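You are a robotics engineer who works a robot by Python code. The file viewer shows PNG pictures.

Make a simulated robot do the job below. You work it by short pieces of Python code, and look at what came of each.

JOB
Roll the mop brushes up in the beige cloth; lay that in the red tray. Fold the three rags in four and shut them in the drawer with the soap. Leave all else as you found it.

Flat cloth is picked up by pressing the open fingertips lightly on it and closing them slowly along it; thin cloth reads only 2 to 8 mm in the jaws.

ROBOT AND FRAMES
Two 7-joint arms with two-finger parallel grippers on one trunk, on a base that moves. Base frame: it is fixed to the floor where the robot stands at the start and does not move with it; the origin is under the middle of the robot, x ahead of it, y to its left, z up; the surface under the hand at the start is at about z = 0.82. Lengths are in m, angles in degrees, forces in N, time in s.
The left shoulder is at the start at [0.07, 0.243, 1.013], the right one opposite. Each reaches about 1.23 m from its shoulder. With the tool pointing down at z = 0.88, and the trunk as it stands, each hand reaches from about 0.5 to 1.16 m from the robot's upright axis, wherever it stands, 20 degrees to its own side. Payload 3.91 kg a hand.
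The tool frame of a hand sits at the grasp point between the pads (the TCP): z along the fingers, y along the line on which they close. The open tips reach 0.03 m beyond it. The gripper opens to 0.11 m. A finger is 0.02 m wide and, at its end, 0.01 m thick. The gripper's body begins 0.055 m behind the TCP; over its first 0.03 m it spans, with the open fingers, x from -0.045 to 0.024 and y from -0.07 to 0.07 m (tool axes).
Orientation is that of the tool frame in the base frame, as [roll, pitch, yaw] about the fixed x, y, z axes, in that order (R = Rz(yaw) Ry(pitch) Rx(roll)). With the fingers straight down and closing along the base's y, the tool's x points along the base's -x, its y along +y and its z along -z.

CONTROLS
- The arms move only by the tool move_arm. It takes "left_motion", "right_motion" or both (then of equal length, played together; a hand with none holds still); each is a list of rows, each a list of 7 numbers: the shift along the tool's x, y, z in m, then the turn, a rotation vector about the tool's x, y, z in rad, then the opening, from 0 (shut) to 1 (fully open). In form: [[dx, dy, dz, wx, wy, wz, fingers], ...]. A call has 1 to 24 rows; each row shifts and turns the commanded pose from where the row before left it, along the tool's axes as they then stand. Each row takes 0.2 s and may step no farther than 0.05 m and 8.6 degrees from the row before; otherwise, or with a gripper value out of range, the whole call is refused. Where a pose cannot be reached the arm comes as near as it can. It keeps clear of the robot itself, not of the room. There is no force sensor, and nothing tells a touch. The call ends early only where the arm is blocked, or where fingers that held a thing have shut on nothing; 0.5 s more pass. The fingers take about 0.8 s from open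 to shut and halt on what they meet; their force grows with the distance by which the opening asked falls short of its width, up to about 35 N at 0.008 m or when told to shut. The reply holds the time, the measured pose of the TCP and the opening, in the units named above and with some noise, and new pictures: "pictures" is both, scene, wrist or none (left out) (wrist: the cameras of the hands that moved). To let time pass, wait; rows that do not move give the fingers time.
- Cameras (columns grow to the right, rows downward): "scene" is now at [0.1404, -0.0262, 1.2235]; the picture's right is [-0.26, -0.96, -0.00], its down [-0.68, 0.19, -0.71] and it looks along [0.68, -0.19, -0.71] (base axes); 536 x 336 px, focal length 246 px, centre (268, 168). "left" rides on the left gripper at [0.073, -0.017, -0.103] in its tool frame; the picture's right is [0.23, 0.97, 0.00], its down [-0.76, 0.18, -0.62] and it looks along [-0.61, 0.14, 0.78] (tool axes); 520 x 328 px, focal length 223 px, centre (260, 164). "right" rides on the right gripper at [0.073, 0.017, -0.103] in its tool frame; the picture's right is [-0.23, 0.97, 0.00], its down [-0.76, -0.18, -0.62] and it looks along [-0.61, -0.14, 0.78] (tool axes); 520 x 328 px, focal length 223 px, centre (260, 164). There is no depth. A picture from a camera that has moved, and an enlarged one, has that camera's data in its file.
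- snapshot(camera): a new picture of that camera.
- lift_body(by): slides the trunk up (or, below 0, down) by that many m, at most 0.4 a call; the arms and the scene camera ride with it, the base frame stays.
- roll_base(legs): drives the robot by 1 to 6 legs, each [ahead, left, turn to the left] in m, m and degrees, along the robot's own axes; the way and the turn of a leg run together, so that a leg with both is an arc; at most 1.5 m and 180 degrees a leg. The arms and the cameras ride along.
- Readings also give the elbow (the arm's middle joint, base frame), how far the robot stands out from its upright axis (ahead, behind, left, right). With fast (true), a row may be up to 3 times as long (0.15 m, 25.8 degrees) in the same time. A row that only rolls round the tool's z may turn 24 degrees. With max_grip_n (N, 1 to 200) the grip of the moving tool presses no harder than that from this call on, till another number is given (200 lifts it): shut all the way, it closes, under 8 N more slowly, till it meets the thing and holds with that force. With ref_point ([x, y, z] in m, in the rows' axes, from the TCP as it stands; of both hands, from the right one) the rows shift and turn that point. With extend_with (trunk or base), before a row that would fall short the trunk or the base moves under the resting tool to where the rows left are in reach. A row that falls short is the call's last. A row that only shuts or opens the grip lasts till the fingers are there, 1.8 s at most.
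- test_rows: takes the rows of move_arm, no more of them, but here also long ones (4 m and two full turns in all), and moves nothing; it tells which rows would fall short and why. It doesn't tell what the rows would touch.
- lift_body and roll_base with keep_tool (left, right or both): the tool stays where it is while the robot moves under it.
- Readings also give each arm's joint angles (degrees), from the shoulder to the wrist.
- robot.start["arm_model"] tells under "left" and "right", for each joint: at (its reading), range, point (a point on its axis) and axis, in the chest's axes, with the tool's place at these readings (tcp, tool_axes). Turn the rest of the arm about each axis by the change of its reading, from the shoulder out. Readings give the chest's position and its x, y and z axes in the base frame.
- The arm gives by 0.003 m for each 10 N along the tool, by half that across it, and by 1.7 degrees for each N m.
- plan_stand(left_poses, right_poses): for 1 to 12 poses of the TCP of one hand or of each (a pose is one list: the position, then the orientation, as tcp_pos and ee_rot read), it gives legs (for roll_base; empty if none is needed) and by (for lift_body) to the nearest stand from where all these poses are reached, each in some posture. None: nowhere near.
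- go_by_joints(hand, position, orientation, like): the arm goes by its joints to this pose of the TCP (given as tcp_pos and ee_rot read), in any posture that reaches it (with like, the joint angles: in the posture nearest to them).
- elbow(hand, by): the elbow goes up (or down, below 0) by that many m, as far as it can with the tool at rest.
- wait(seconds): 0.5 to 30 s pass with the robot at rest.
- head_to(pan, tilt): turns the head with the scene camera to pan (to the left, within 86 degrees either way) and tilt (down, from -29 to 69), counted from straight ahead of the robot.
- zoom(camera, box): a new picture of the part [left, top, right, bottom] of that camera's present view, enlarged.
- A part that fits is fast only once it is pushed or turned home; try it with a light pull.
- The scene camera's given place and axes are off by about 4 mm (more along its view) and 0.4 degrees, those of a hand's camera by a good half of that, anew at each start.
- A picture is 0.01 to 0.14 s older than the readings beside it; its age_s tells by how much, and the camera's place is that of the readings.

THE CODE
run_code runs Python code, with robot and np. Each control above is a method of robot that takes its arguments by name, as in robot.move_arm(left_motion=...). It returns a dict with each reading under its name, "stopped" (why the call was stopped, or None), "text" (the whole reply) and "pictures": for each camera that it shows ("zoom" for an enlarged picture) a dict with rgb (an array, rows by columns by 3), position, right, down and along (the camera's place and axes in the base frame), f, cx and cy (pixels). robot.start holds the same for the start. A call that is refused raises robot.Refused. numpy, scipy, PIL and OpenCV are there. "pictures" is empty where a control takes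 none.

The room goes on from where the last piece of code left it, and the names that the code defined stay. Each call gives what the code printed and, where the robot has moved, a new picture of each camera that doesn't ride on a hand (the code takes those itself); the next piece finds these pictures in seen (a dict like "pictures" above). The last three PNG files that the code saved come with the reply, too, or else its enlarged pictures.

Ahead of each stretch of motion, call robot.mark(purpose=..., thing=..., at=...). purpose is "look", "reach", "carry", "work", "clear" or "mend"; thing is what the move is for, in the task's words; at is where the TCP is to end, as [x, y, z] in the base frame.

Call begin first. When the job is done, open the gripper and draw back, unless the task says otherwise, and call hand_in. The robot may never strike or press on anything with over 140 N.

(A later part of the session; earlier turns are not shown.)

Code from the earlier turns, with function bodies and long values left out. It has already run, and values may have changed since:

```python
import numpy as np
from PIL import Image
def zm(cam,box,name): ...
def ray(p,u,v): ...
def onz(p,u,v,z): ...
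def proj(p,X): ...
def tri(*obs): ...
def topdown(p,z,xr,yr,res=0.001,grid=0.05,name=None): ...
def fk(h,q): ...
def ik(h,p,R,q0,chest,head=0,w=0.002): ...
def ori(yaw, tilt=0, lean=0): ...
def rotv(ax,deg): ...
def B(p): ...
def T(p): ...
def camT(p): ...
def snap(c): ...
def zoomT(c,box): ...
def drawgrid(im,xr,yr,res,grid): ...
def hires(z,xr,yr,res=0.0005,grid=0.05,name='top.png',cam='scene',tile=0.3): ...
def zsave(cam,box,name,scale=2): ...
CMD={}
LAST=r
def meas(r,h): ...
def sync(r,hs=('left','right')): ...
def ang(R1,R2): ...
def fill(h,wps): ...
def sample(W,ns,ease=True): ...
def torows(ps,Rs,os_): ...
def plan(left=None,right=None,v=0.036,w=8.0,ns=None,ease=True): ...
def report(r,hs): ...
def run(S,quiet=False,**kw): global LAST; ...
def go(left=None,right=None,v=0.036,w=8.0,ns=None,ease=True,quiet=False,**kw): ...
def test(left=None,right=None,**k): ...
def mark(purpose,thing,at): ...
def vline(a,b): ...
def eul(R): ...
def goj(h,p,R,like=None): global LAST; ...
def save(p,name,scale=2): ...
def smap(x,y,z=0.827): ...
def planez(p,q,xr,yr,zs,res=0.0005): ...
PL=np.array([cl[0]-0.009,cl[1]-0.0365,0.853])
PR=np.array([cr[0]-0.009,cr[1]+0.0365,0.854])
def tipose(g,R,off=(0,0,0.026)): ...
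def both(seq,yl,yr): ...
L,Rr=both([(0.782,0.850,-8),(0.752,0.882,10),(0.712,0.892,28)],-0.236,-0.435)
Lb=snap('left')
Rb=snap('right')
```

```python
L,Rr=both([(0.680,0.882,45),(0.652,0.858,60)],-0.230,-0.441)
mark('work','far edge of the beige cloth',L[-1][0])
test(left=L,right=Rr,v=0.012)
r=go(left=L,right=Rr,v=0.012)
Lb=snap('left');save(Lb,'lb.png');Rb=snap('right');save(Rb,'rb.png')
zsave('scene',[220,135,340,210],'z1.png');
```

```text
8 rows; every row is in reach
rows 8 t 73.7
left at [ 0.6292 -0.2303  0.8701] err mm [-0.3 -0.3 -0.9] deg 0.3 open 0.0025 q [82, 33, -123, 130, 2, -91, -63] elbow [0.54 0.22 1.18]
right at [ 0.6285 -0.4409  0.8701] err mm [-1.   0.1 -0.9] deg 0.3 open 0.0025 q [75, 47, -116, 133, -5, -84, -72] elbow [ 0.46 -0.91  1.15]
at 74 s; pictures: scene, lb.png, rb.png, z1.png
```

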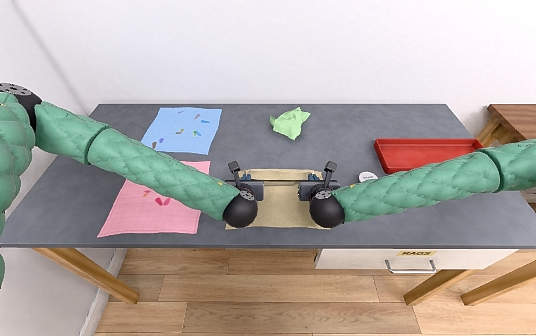

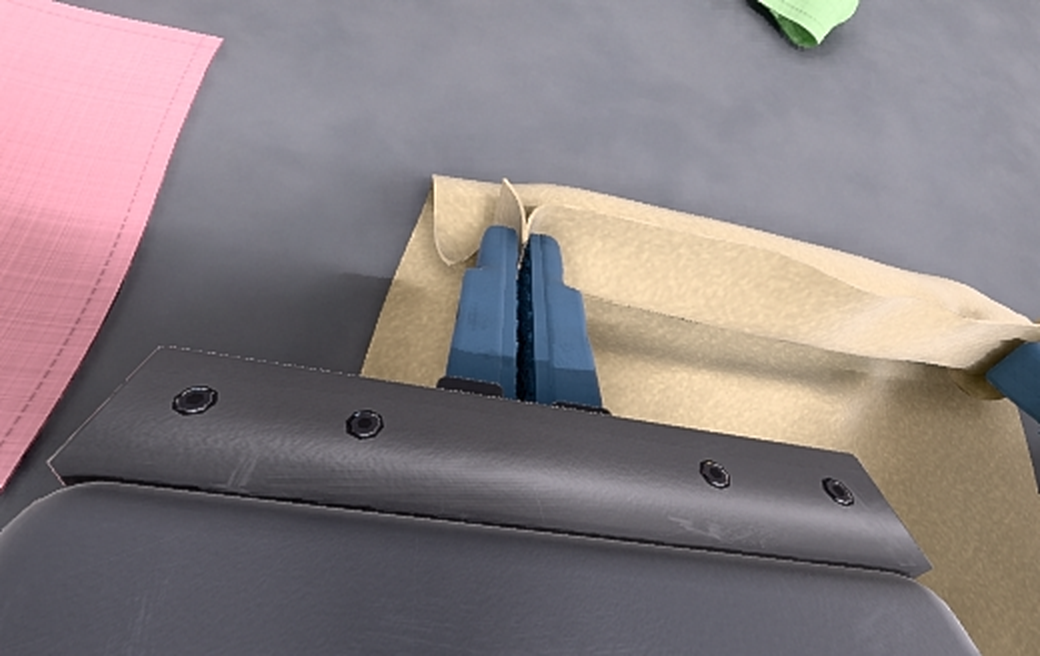

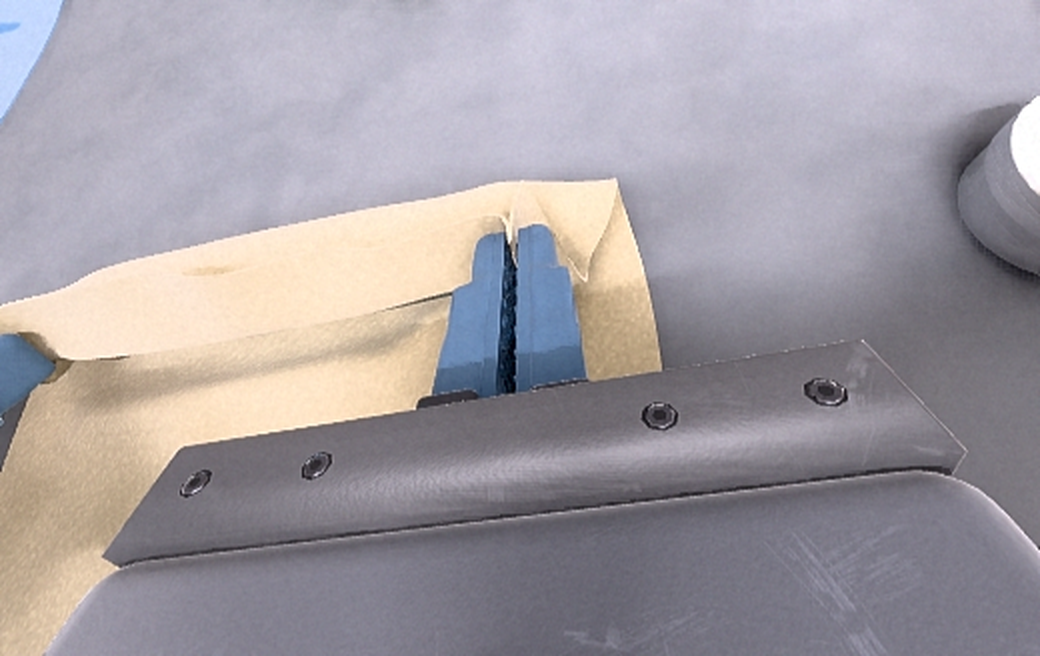

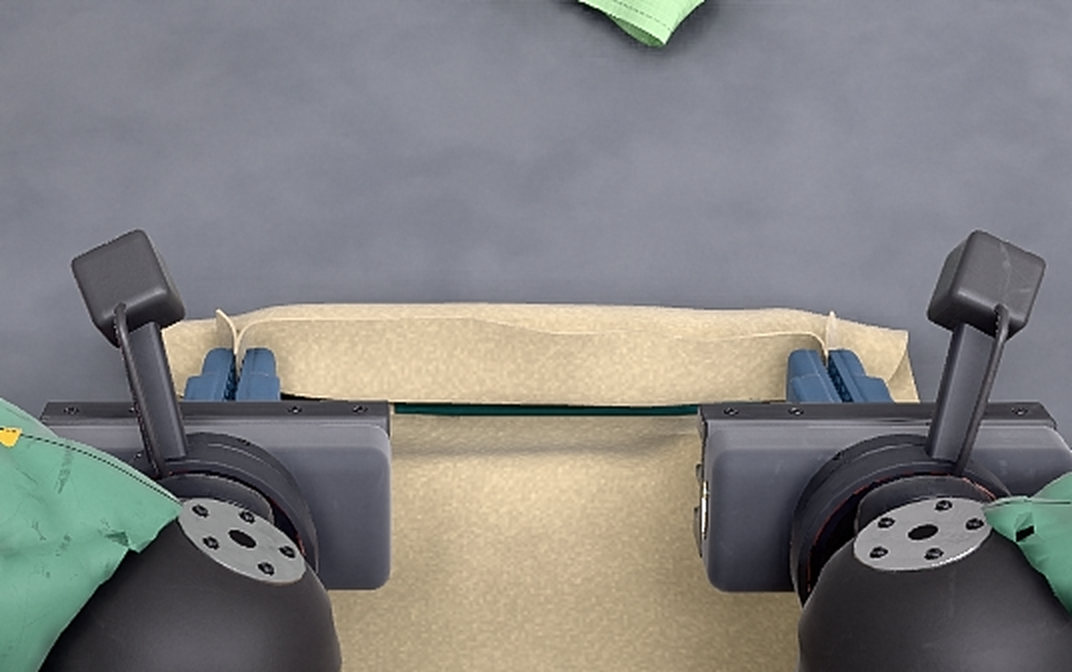

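```python
L,Rr=both([(0.644,0.838,62)],-0.229,-0.442)
mark('work','far edge of the beige cloth',L[-1][0])
r=go(left=L,right=Rr,v=0.008)
Lb=snap('left');save(Lb,'lb.png')
L,Rr=both([(0.642,0.838,62)],-0.219,-0.452)
mark('clear','far edge of the beige cloth',[0.59,-0.22,0.89])
r=go(left=[L[0]+(0.03,)],right=[Rr[0]+(0.03,)],ns=[3],quiet=True)
L,Rr=both([(0.615,0.845,60),(0.605,0.885,40)],-0.219,-0.452)
r=go(left=L,right=Rr,v=0.015)
Rb=snap('right');save(Rb,'rb.png')
zsave('scene',[220,135,340,210],'z1.png');
```

```text
rows 3 t 74.9
left at [ 0.6199 -0.2296  0.8502] err mm [-1.1 -0.6 -0. ] deg 0.2 open 0.0025 q [80, 32, -125, 129, -2, -92, -62] elbow [0.54 0.21 1.16]
right at [ 0.6204 -0.4411  0.8504] err mm [-0.6  0.9  0.2] deg 0.4 open 0.0025 q [73, 46, -118, 132, -10, -86, -70] elbow [ 0.46 -0.9   1.13]
rows 6 t 79.0
left at [ 0.5874 -0.2191  0.9034] err mm [-0.9 -0.1 -1.5] deg 0.1 open 0.0302 q [86, 37, -117, 136, 26, -85, -69] elbow [0.53 0.25 1.22]
right at [ 0.587  -0.4514  0.9049] err mm [-1.3  0.6 -0. ] deg 0.4 open 0.0298 q [81, 50, -113, 139, 22, -81, -78] elbow [ 0.45 -0.93  1.2 ]
at 79 s; pictures: scene, lb.png, rb.png, z1.png
```

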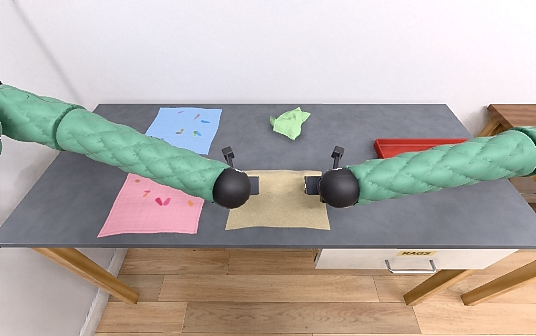

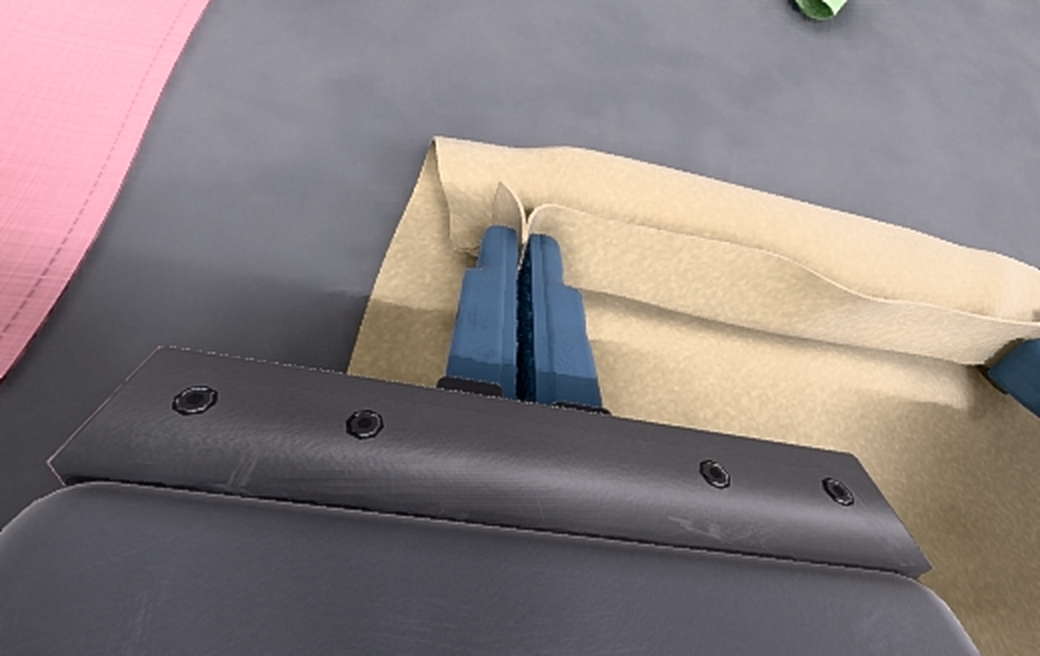

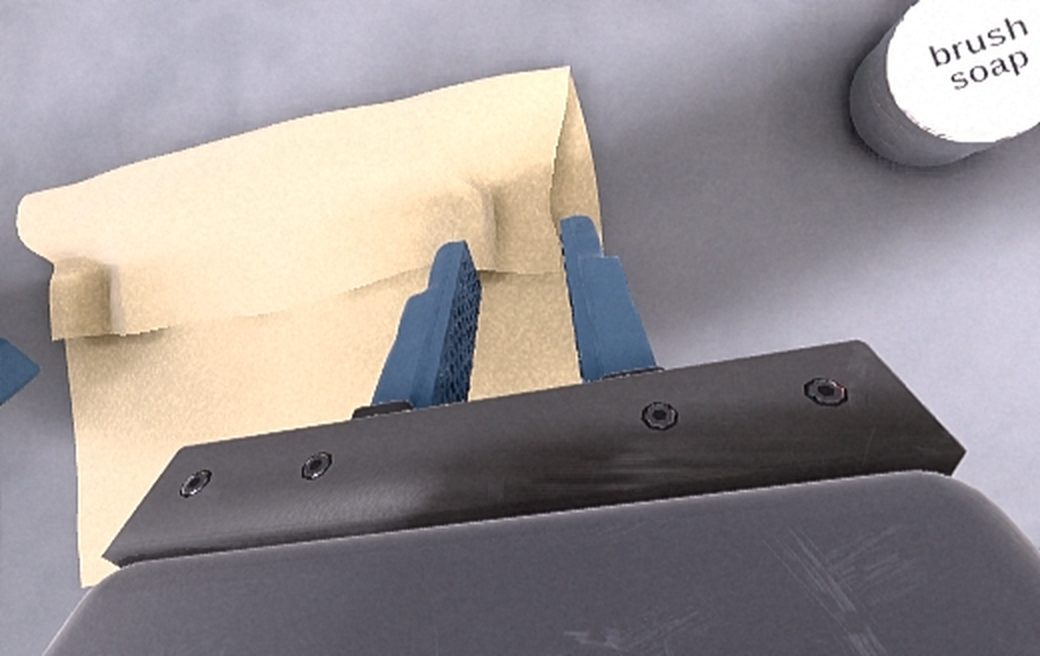

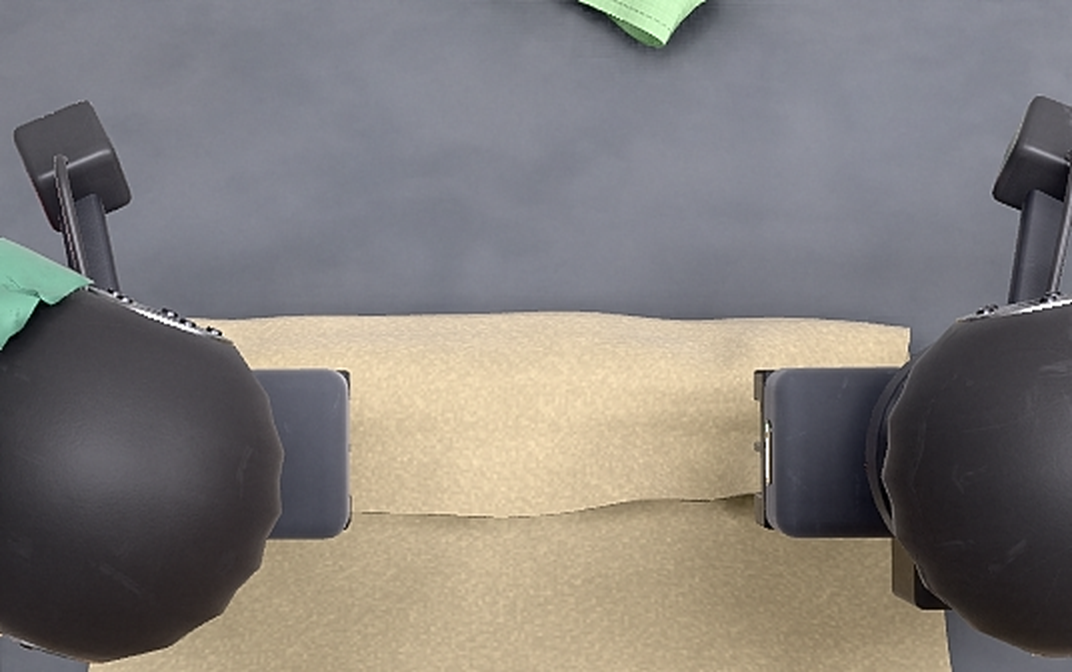

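```python
def RL(a): return rotv([0,1,0],a)@ori(90)
def RR(a): return rotv([0,1,0],a)@ori(-90)
YL,YR=-0.262,-0.402
mark('reach','brush bundle in the beige cloth',[0.71,YL,0.915])
L=[([0.66,-0.235,0.925],rotv([0,1,0],-5)@ori(50),0.06),([0.715,YL,0.915],RL(22),0.07)]
Rr=[([0.66,-0.43,0.925],rotv([0,1,0],-5)@ori(-50),0.06),([0.715,YR,0.915],RR(22),0.07)]
test(left=L,right=Rr)
r=go(left=L,right=Rr)
Lb=snap('left');save(Lb,'lb.png');Rb=snap('right');save(Rb,'rb.png')
Z=zsave('scene',[215,150,345,235],'z1.png');
```

```text
14 rows; every row is in reach
rows 14 t 82.8
left at [ 0.7147 -0.2619  0.914 ] err mm [-0.3  0.1 -1. ] deg 0.3 open 0.07 q [79, 30, -93, 97, 99, -91, -23] elbow [0.56 0.18 1.17]
right at [ 0.7144 -0.4012  0.9135] err mm [-0.6  0.8 -1.5] deg 0.2 open 0.0699 q [77, 37, -90, 100, 97, -93, -26] elbow [ 0.52 -0.83  1.16]
at 83 s; pictures: scene, lb.png, rb.png, z1.png
```

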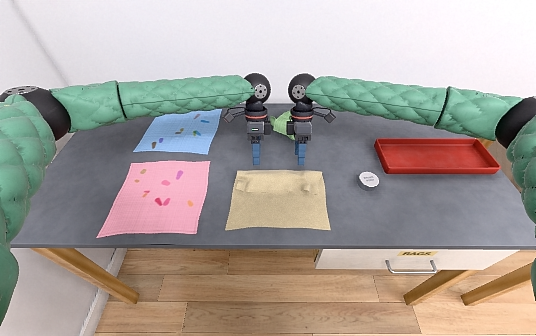

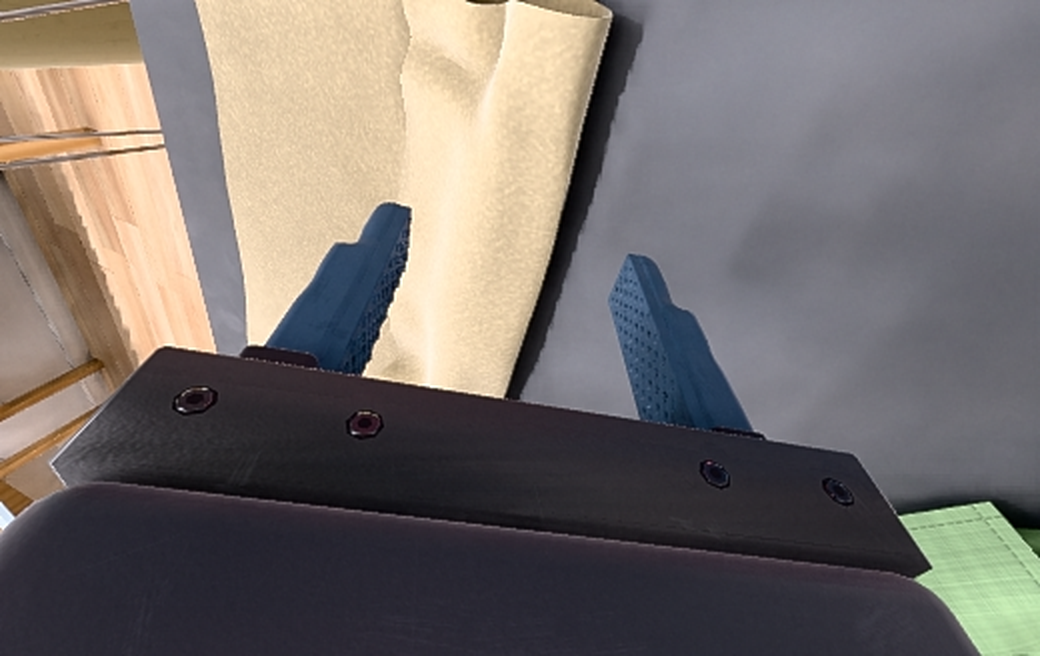

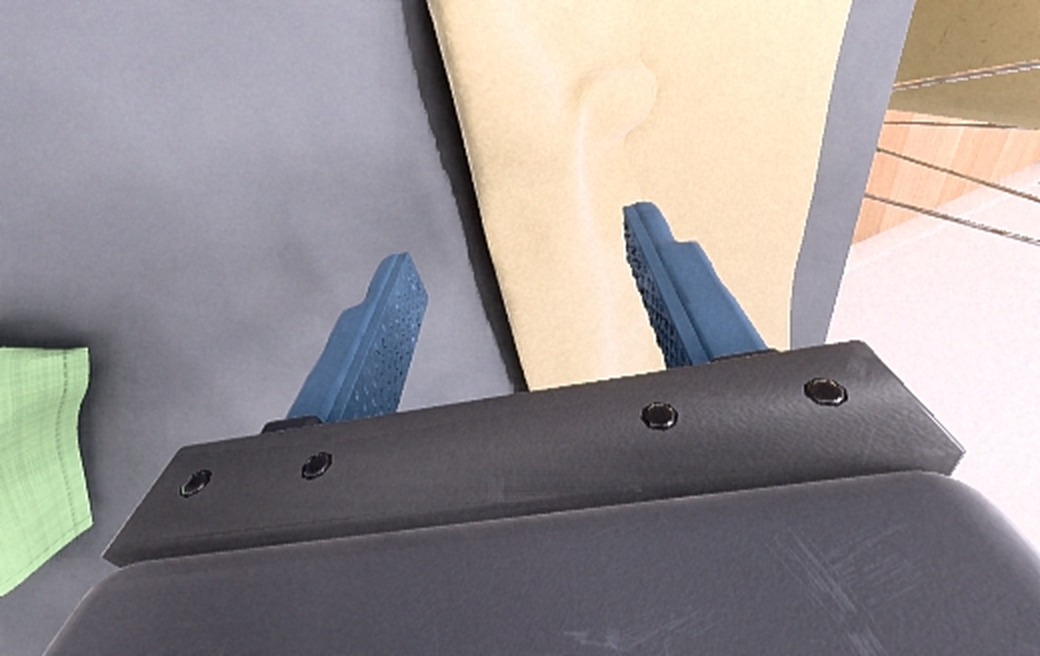

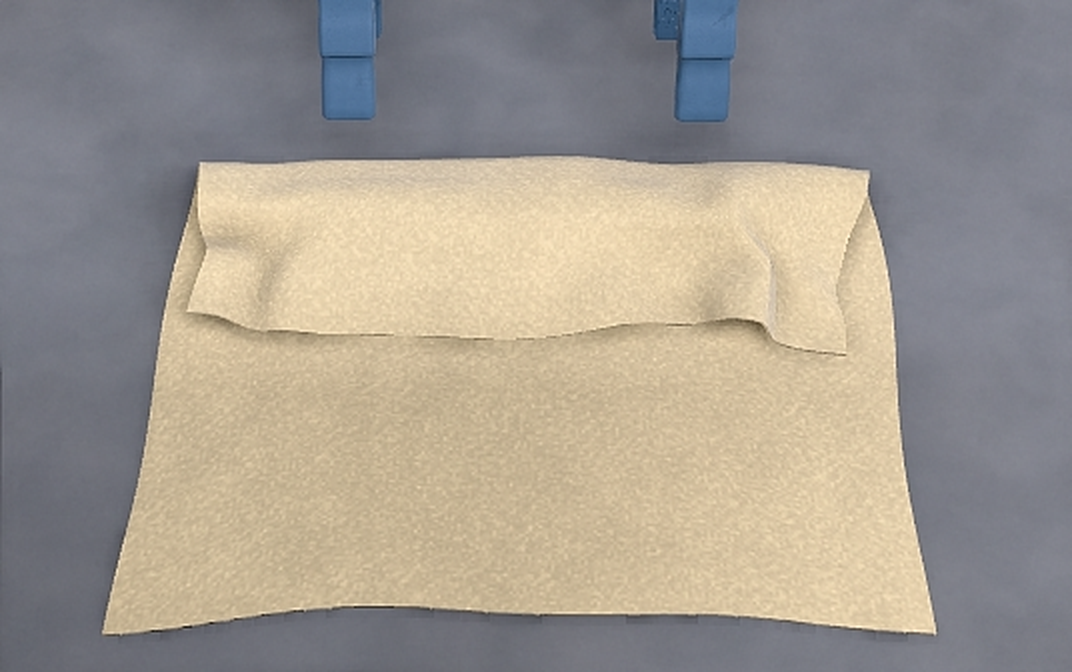

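```python
for u,v in [(612,14),(570,190),(508,395)]: print('L back',onz(Lb,u/2,v/2,0.838))
for u,v in [(428,0),(478,200),(528,388)]: print('R back',onz(Rb,u/2,v/2,0.838))
for u,v in [(408,20),(403,180)]: print('L flap edge',onz(Lb,u/2,v/2,0.827))
for u,v in [(510,10),(485,150),(460,300)]: print('L shoulder',onz(Lb,u/2,v/2,0.838))
for u,v in [(215,60),(245,300)]: print('L tail',onz(Lb,u/2,v/2,0.822))
for u,v,z in [(350,159,0.848),(700,163,0.848),(350,332,0.826),(520,339,0.826),(520,613,0.822),(200,162,0.845),(868,171,0.845)]: print('S',onz(Z,u/2,v/2,z))
a=topdown(Lb,0.835,(0.55,0.80),(-0.45,-0.15),0.0005,0.05);b=topdown(Rb,0.835,(0.55,0.80),(-0.52,-0.22),0.0005,0.05)
Image.fromarray(np.hstack([a,b])).save('t1.png')
```

```text
L back [ 0.6995 -0.1923  0.838 ]
L back [ 0.7035 -0.2518  0.838 ]
L back [ 0.7043 -0.3754  0.838 ]
R back [ 0.6995 -0.4742  0.838 ]
R back [ 0.7029 -0.4066  0.838 ]
R back [ 0.7067 -0.2949  0.838 ]
L flap edge [ 0.6162 -0.2137  0.827 ]
L flap edge [ 0.6191 -0.2803  0.827 ]
L shoulder [ 0.6638 -0.1996  0.838 ]
L shoulder [ 0.6638 -0.2486  0.838 ]
L shoulder [ 0.6648 -0.3263  0.838 ]
L tail [ 0.5001 -0.2591  0.822 ]
L tail [ 0.4905 -0.4195  0.822 ]
S [ 0.6943 -0.2553  0.848 ]
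S [ 0.6922 -0.4033  0.848 ]
S [ 0.6203 -0.2569  0.826 ]
S [ 0.6169 -0.326   0.826 ]
S [ 0.4971 -0.3231  0.822 ]
S [ 0.6951 -0.1914  0.845 ]
S [ 0.6904 -0.4745  0.845 ]
at 83 s; pictures: t1.png
```

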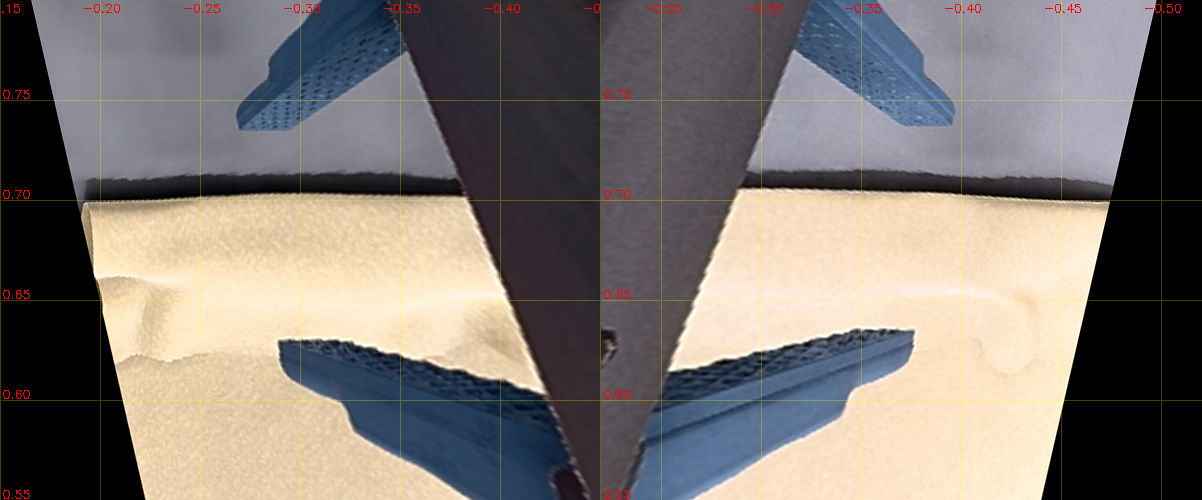

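```python
mark('reach','brush bundle in the beige cloth',[0.679,YL,0.8545])
r=go(left=[([0.682,YL,0.888],RL(2),0.072),([0.679,YL,0.8548],RL(0))],right=[([0.682,YR,0.888],RR(2),0.072),([0.679,YR,0.8548],RR(0))],v=[0.02,0.012])
mark('work','roll the brushes up in the beige cloth',[0.679,YL,0.8545])
try: r=go(left=[(None,None,0.045),(None,None,0.0)],right=[(None,None,0.045),(None,None,0.0)],ns=[3,1],max_grip_n=10)
except RuntimeError: pass
Lb=snap('left');save(Lb,'lb.png');Rb=snap('right');save(Rb,'rb.png')
Z=zsave('scene',[215,150,345,235],'z1.png');
```

```text
rows 6 t 85.1
left at [ 0.6781 -0.262   0.8541] err mm [-0.9  0.  -0.7] deg 0.4 open 0.0729 q [77, 33, -98, 110, 73, -79, -11] elbow [0.54 0.21 1.15]
right at [ 0.6784 -0.4013  0.8543] err mm [-0.6  0.7 -0.5] deg 0.1 open 0.0728 q [74, 41, -95, 113, 72, -80, -16] elbow [ 0.5  -0.86  1.14]
rows 4 t 88.1
left at [ 0.6785 -0.2623  0.8554] err mm [-0.5 -0.3  0.6] deg 0.1 open 0.0407 q [77, 33, -98, 110, 74, -79, -11] elbow [0.54 0.21 1.15]
right at [ 0.6784 -0.402   0.8554] err mm [-0.6  0.   0.6] deg 0.1 open 0.0407 q [74, 41, -95, 113, 72, -80, -16] elbow [ 0.5  -0.86  1.15]
at 88 s; pictures: scene, lb.png, rb.png, z1.png
```

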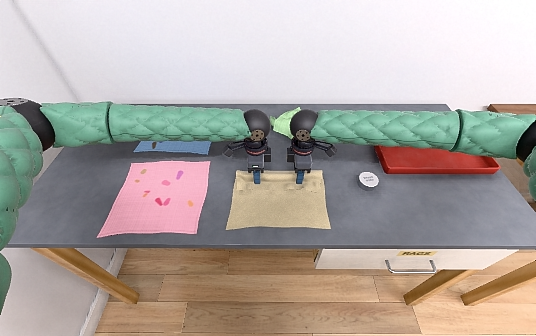

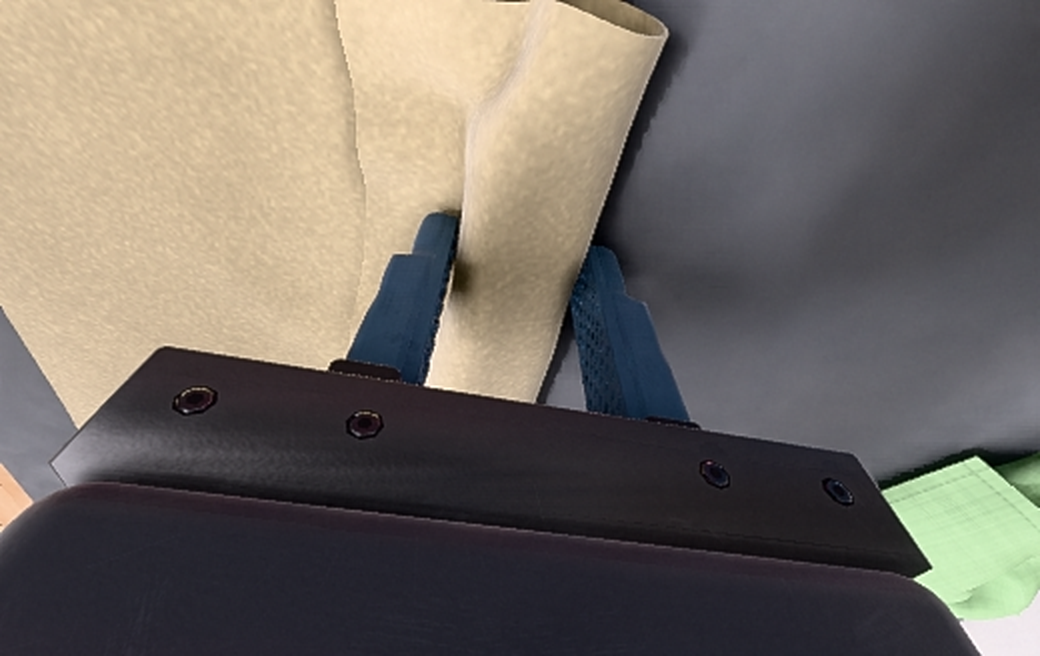

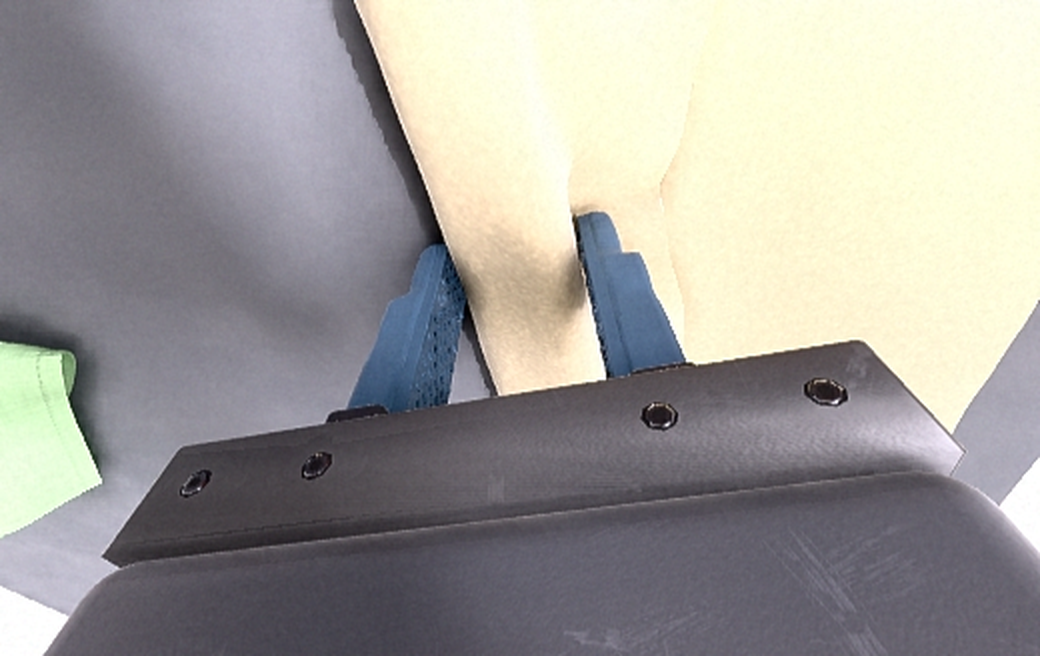

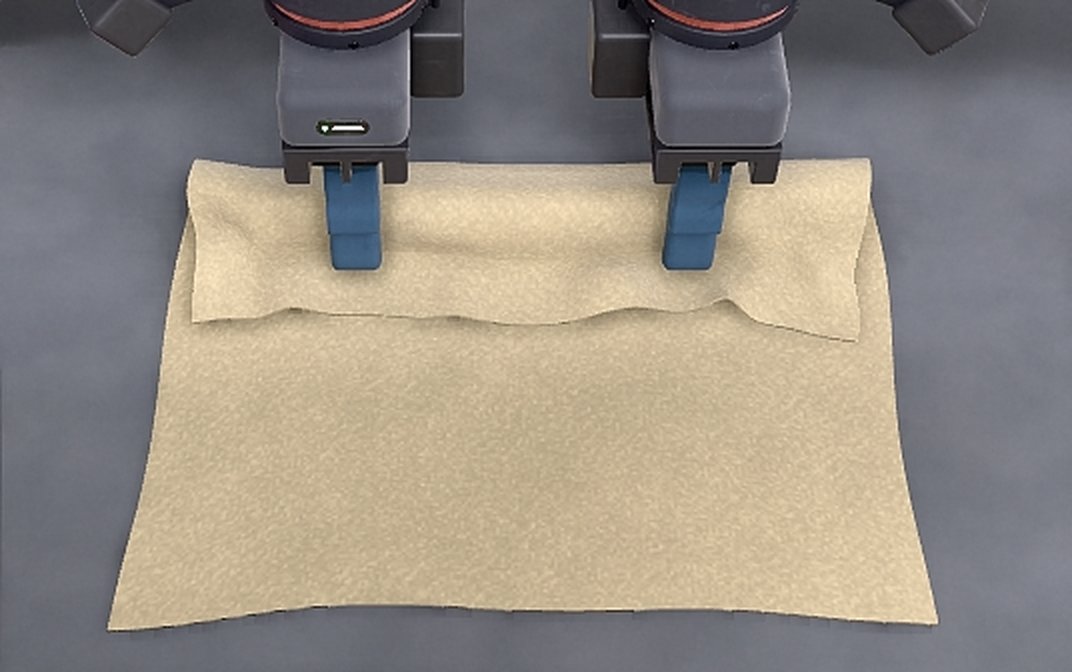

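```python
def zt(a): a=np.radians(a); return np.array([-np.sin(a),0,-np.cos(a)])   # along fingers
def ft(a): a=np.radians(a); return np.array([-np.cos(a),0,np.sin(a)])    # toward the front finger
RH={'left':RL,'right':RR};YH={'left':YL,'right':YR}
def pivot(a,w,F,h): 
    p=np.array([F[0],YH[h],F[1]])-zt(a)*0.03-ft(a)*(w/2+0.01); return (p,RH[h](a))
As=np.linspace(0,-60,9)[1:]
L=[pivot(a,0.041,(0.6485+0.004*a/-60,0.8258),'left') for a in As];Rr=[pivot(a,0.041,(0.6485+0.004*a/-60,0.8258),'right') for a in As]
mark('work','roll the brushes up in the beige cloth',L[-1][0])
test(left=L,right=Rr)
r=go(left=L,right=Rr,ease=False)
Lb=snap('left');save(Lb,'lb.png');Rb=snap('right');save(Rb,'rb.png')
Z=zsave('scene',[215,150,345,235],'z1.png');
```

```text
8 rows; every row is in reach
STOPPED stopped in row 5 (right hand): the held thing left the tool; the commanded pose is now the measured one
left at [ 0.6595 -0.2622  0.8673] err mm [17.8 -0.2  0.1] deg 26.6 open 0.0253 q [76, 34, -104, 123, 34, -81, 8] elbow [0.53 0.23 1.15]
right at [ 0.6589 -0.4017  0.8665] err mm [17.1  0.3 -0.7] deg 26.4 open 0.0237 q [72, 44, -100, 126, 31, -80, 2] elbow [ 0.47 -0.89  1.13]
Traceback (most recent call last):
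  File "code34", line 11, in <module>
    r=go(left=L,right=Rr,ease=False)
  File "code10", line 61, in go
    return run(plan(left,right,v,w,ns,ease),quiet,**kw)
  File "code10", line 57, in run
    print('STOPPED',r['stopped']);report(r,rows);sync(r,list(rows));raise RuntimeError('stopped')
                                                                    ^^^^^^^^^^^^^^^^^^^^^^^^^^^^^
RuntimeError: stopped
at 90 s; pictures: scene
```

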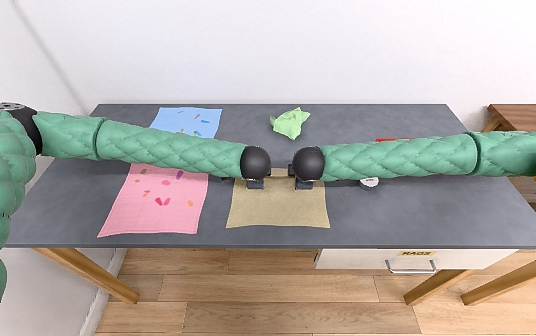

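```python
Lb=snap('left');save(Lb,'lb.png');Rb=snap('right');save(Rb,'rb.png')
Z=zsave('scene',[215,150,345,235],'z1.png');
for h in CMD:
    z=CMD[h][1][:,2];print(h,CMD[h][0],np.degrees(np.arctan2(-z[0],-z[2])),CMD[h][2])
```

```text
left [ 0.6595 -0.2622  0.8673] -33.39963639540142 0.0
right [ 0.6589 -0.4017  0.8665] -33.59983910439071 0.0
at 91 s; pictures: lb.png, rb.png, z1.png
```

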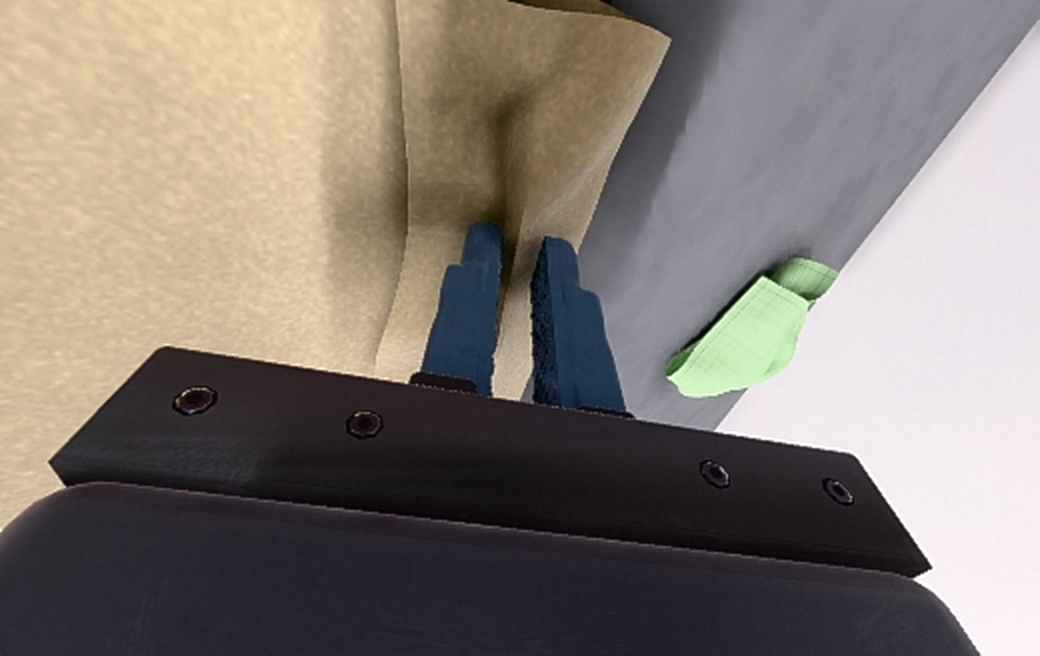

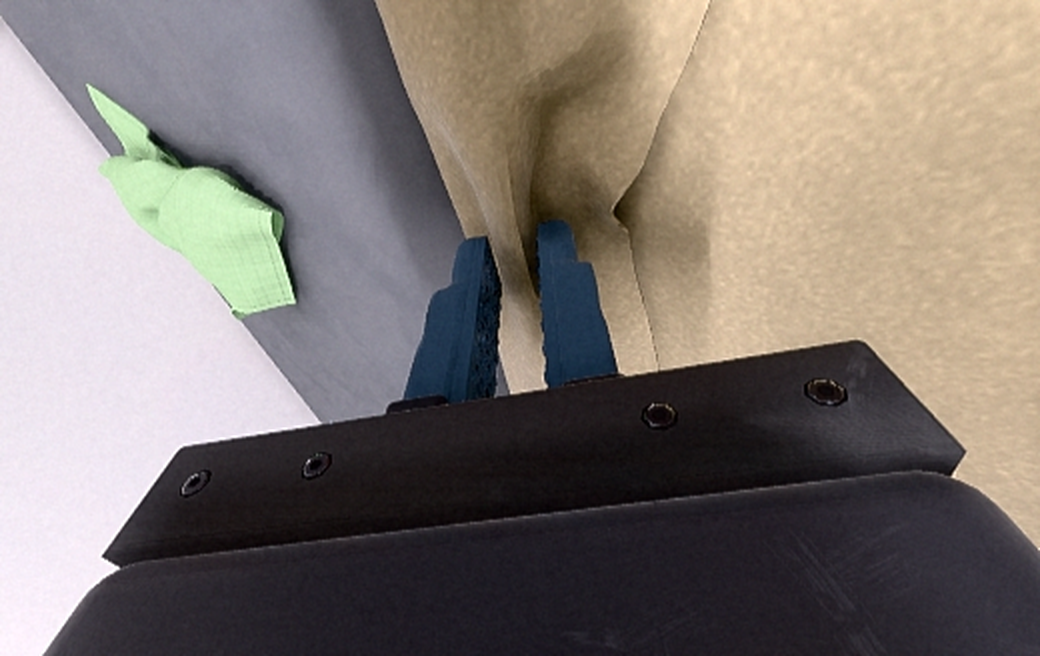

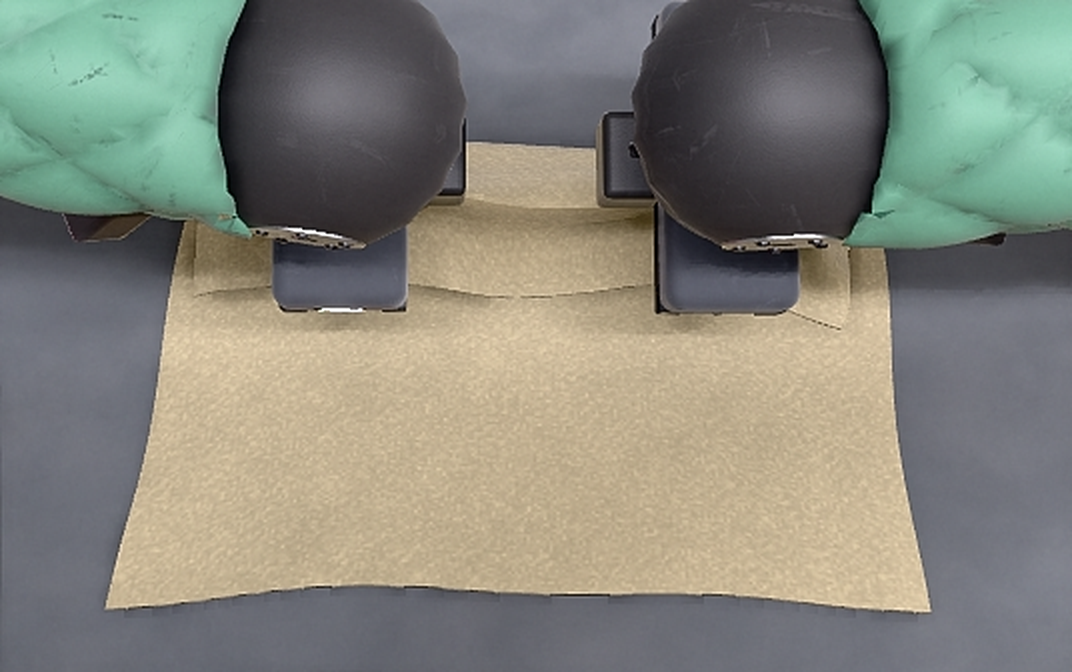

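```python
mark('mend','brush bundle in the beige cloth',[0.695,YL,0.90])
L=[([0.655,YL,0.882],RL(-30),0.04),([0.695,YL,0.90],RL(0),0.075)]
Rr=[([0.655,YR,0.882],RR(-30),0.04),([0.695,YR,0.90],RR(0),0.075)]
r=go(left=L,right=Rr,v=0.015,ns=[2,4])
def views(z=0.835,xr=(0.47,0.78)):
    global Lb,Rb,Z
    Lb=snap('left');Rb=snap('right')
    Image.fromarray(np.hstack([Lb['rgb'],Rb['rgb']])).resize((1768,558),Image.LANCZOS).save('lr.png')
    a=topdown(Lb,z,xr,(-0.45,-0.15),0.0005,0.05);b=topdown(Rb,z,xr,(-0.52,-0.22),0.0005,0.05)
    Image.fromarray(np.hstack([a,b])).save('t1.png')
    Z=zsave('scene',[215,150,345,235],'z1.png')
views()
```

```text
rows 6 t 92.5
left at [ 0.6938 -0.2618  0.9002] err mm [-1.2  0.2  0.2] deg 0.2 open 0.0748 q [80, 33, -97, 110, 77, -82, -12] elbow [0.55 0.21 1.18]
right at [ 0.6945 -0.4015  0.9007] err mm [-0.5  0.5  0.7] deg 0.2 open 0.0755 q [78, 41, -94, 113, 76, -82, -17] elbow [ 0.5  -0.86  1.17]
at 92 s; pictures: scene, lr.png, t1.png, z1.png
```

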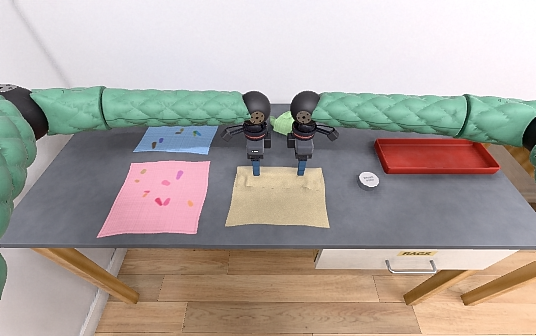

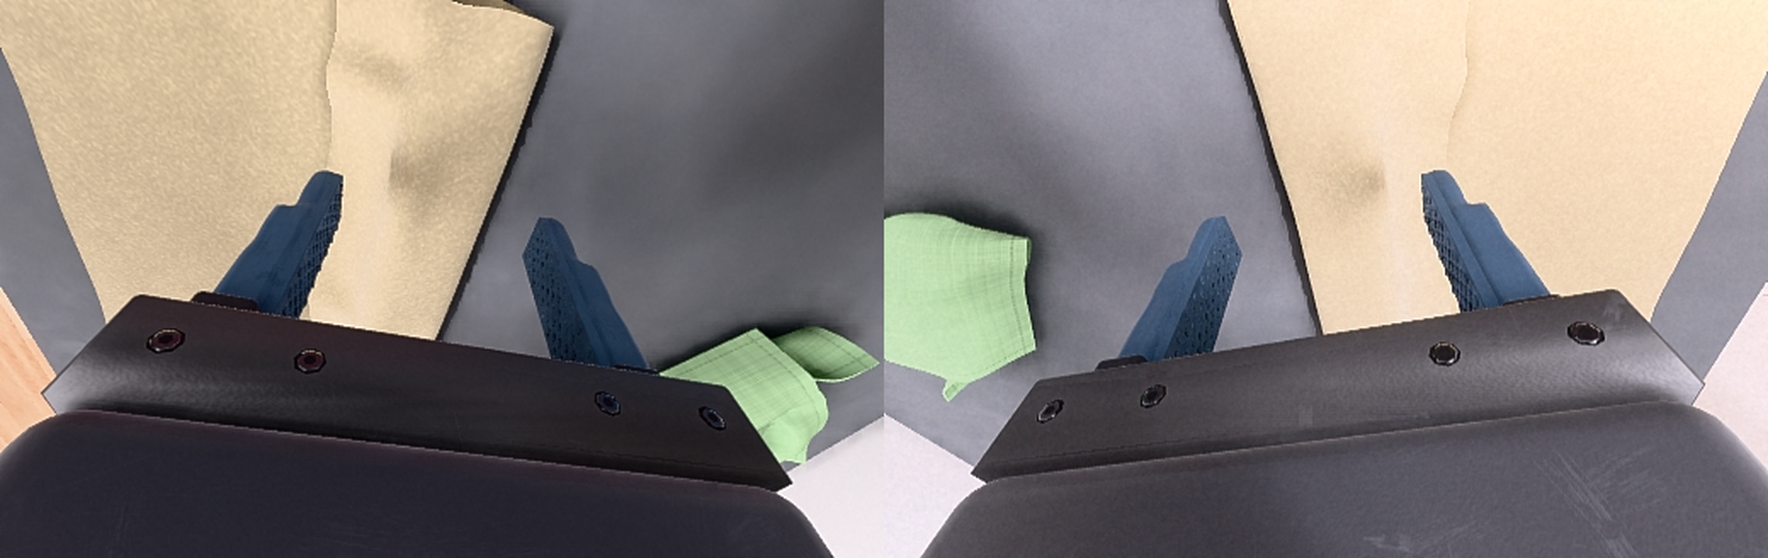

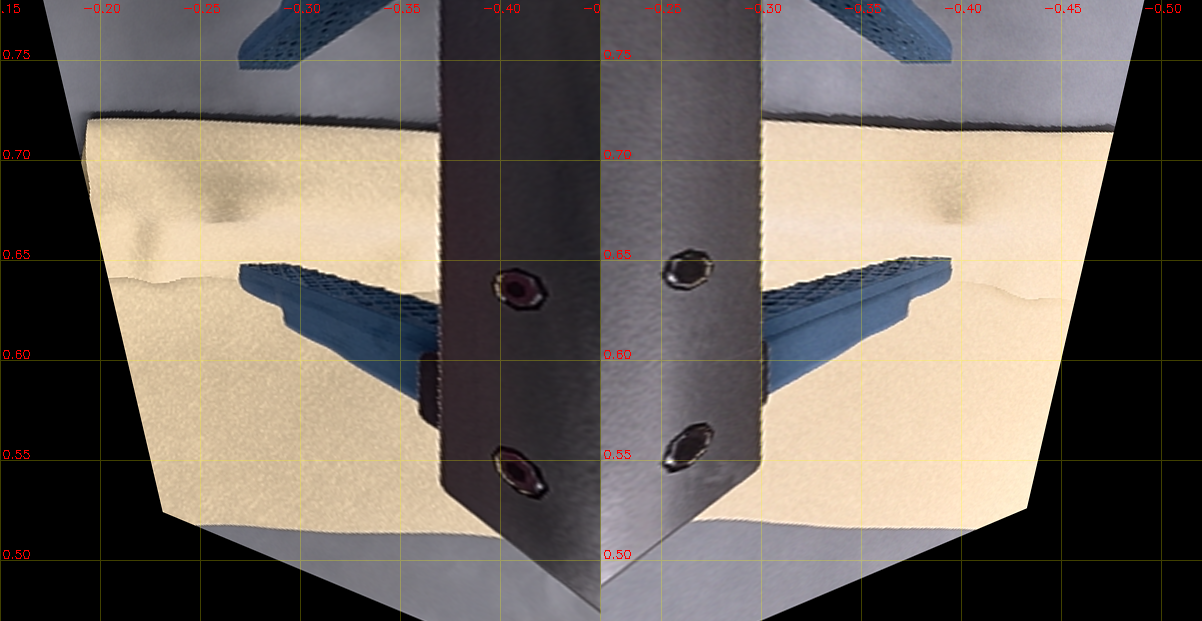

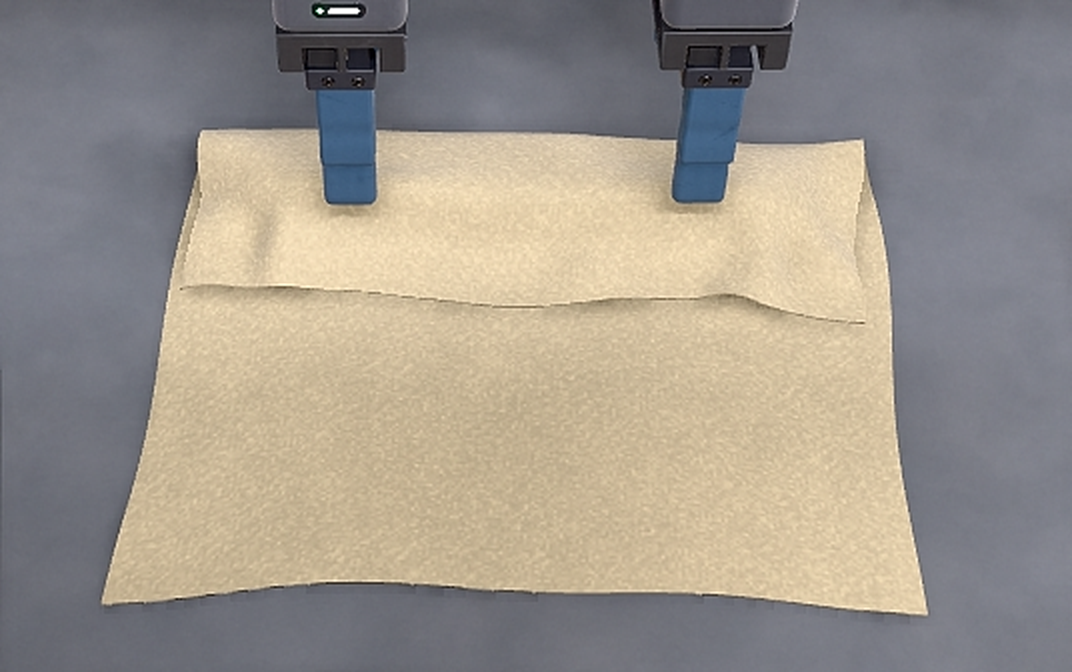

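```python
cl=onz(Z,102/2,605/2,0.822);cr=onz(Z,928/2,614/2,0.822);print(cl,cr)
def R180(a): return rotv([0,1,0],a)@ori(180)
mark('reach','near corners of the beige cloth',[0.51,-0.21,0.88])
L=[([0.60,-0.225,0.91],rotv([0,1,0],-8)@ori(140),0.05),([cl[0]+0.008,cl[1]-0.033,0.88],R180(-15),0.034)]
Rr=[([0.60,-0.44,0.91],rotv([0,1,0],-8)@ori(-140),0.05),([cr[0]+0.008,cr[1]+0.029,0.88],R180(-15),0.034)]
test(left=L,right=Rr)
r=go(left=L,right=Rr)
Lb=snap('left');save(Lb,'lb.png');Rb=snap('right');save(Rb,'rb.png')
```

```text
[ 0.4998 -0.1694  0.822 ] [ 0.4966 -0.4727  0.822 ]
13 rows; every row is in reach
rows 13 t 95.6
left at [ 0.5071 -0.2027  0.8803] err mm [-0.7 -0.4  0.3] deg 0.2 open 0.0356 q [65, 44, -93, 138, 47, -91, 94] elbow [0.45 0.3  1.09]
right at [ 0.5045 -0.4437  0.8802] err mm [-0.  -0.   0.2] deg 0.3 open 0.0364 q [61, 52, -89, 140, 46, -89, 88] elbow [ 0.4  -0.94  1.09]
at 96 s; pictures: scene, lb.png, rb.png
```

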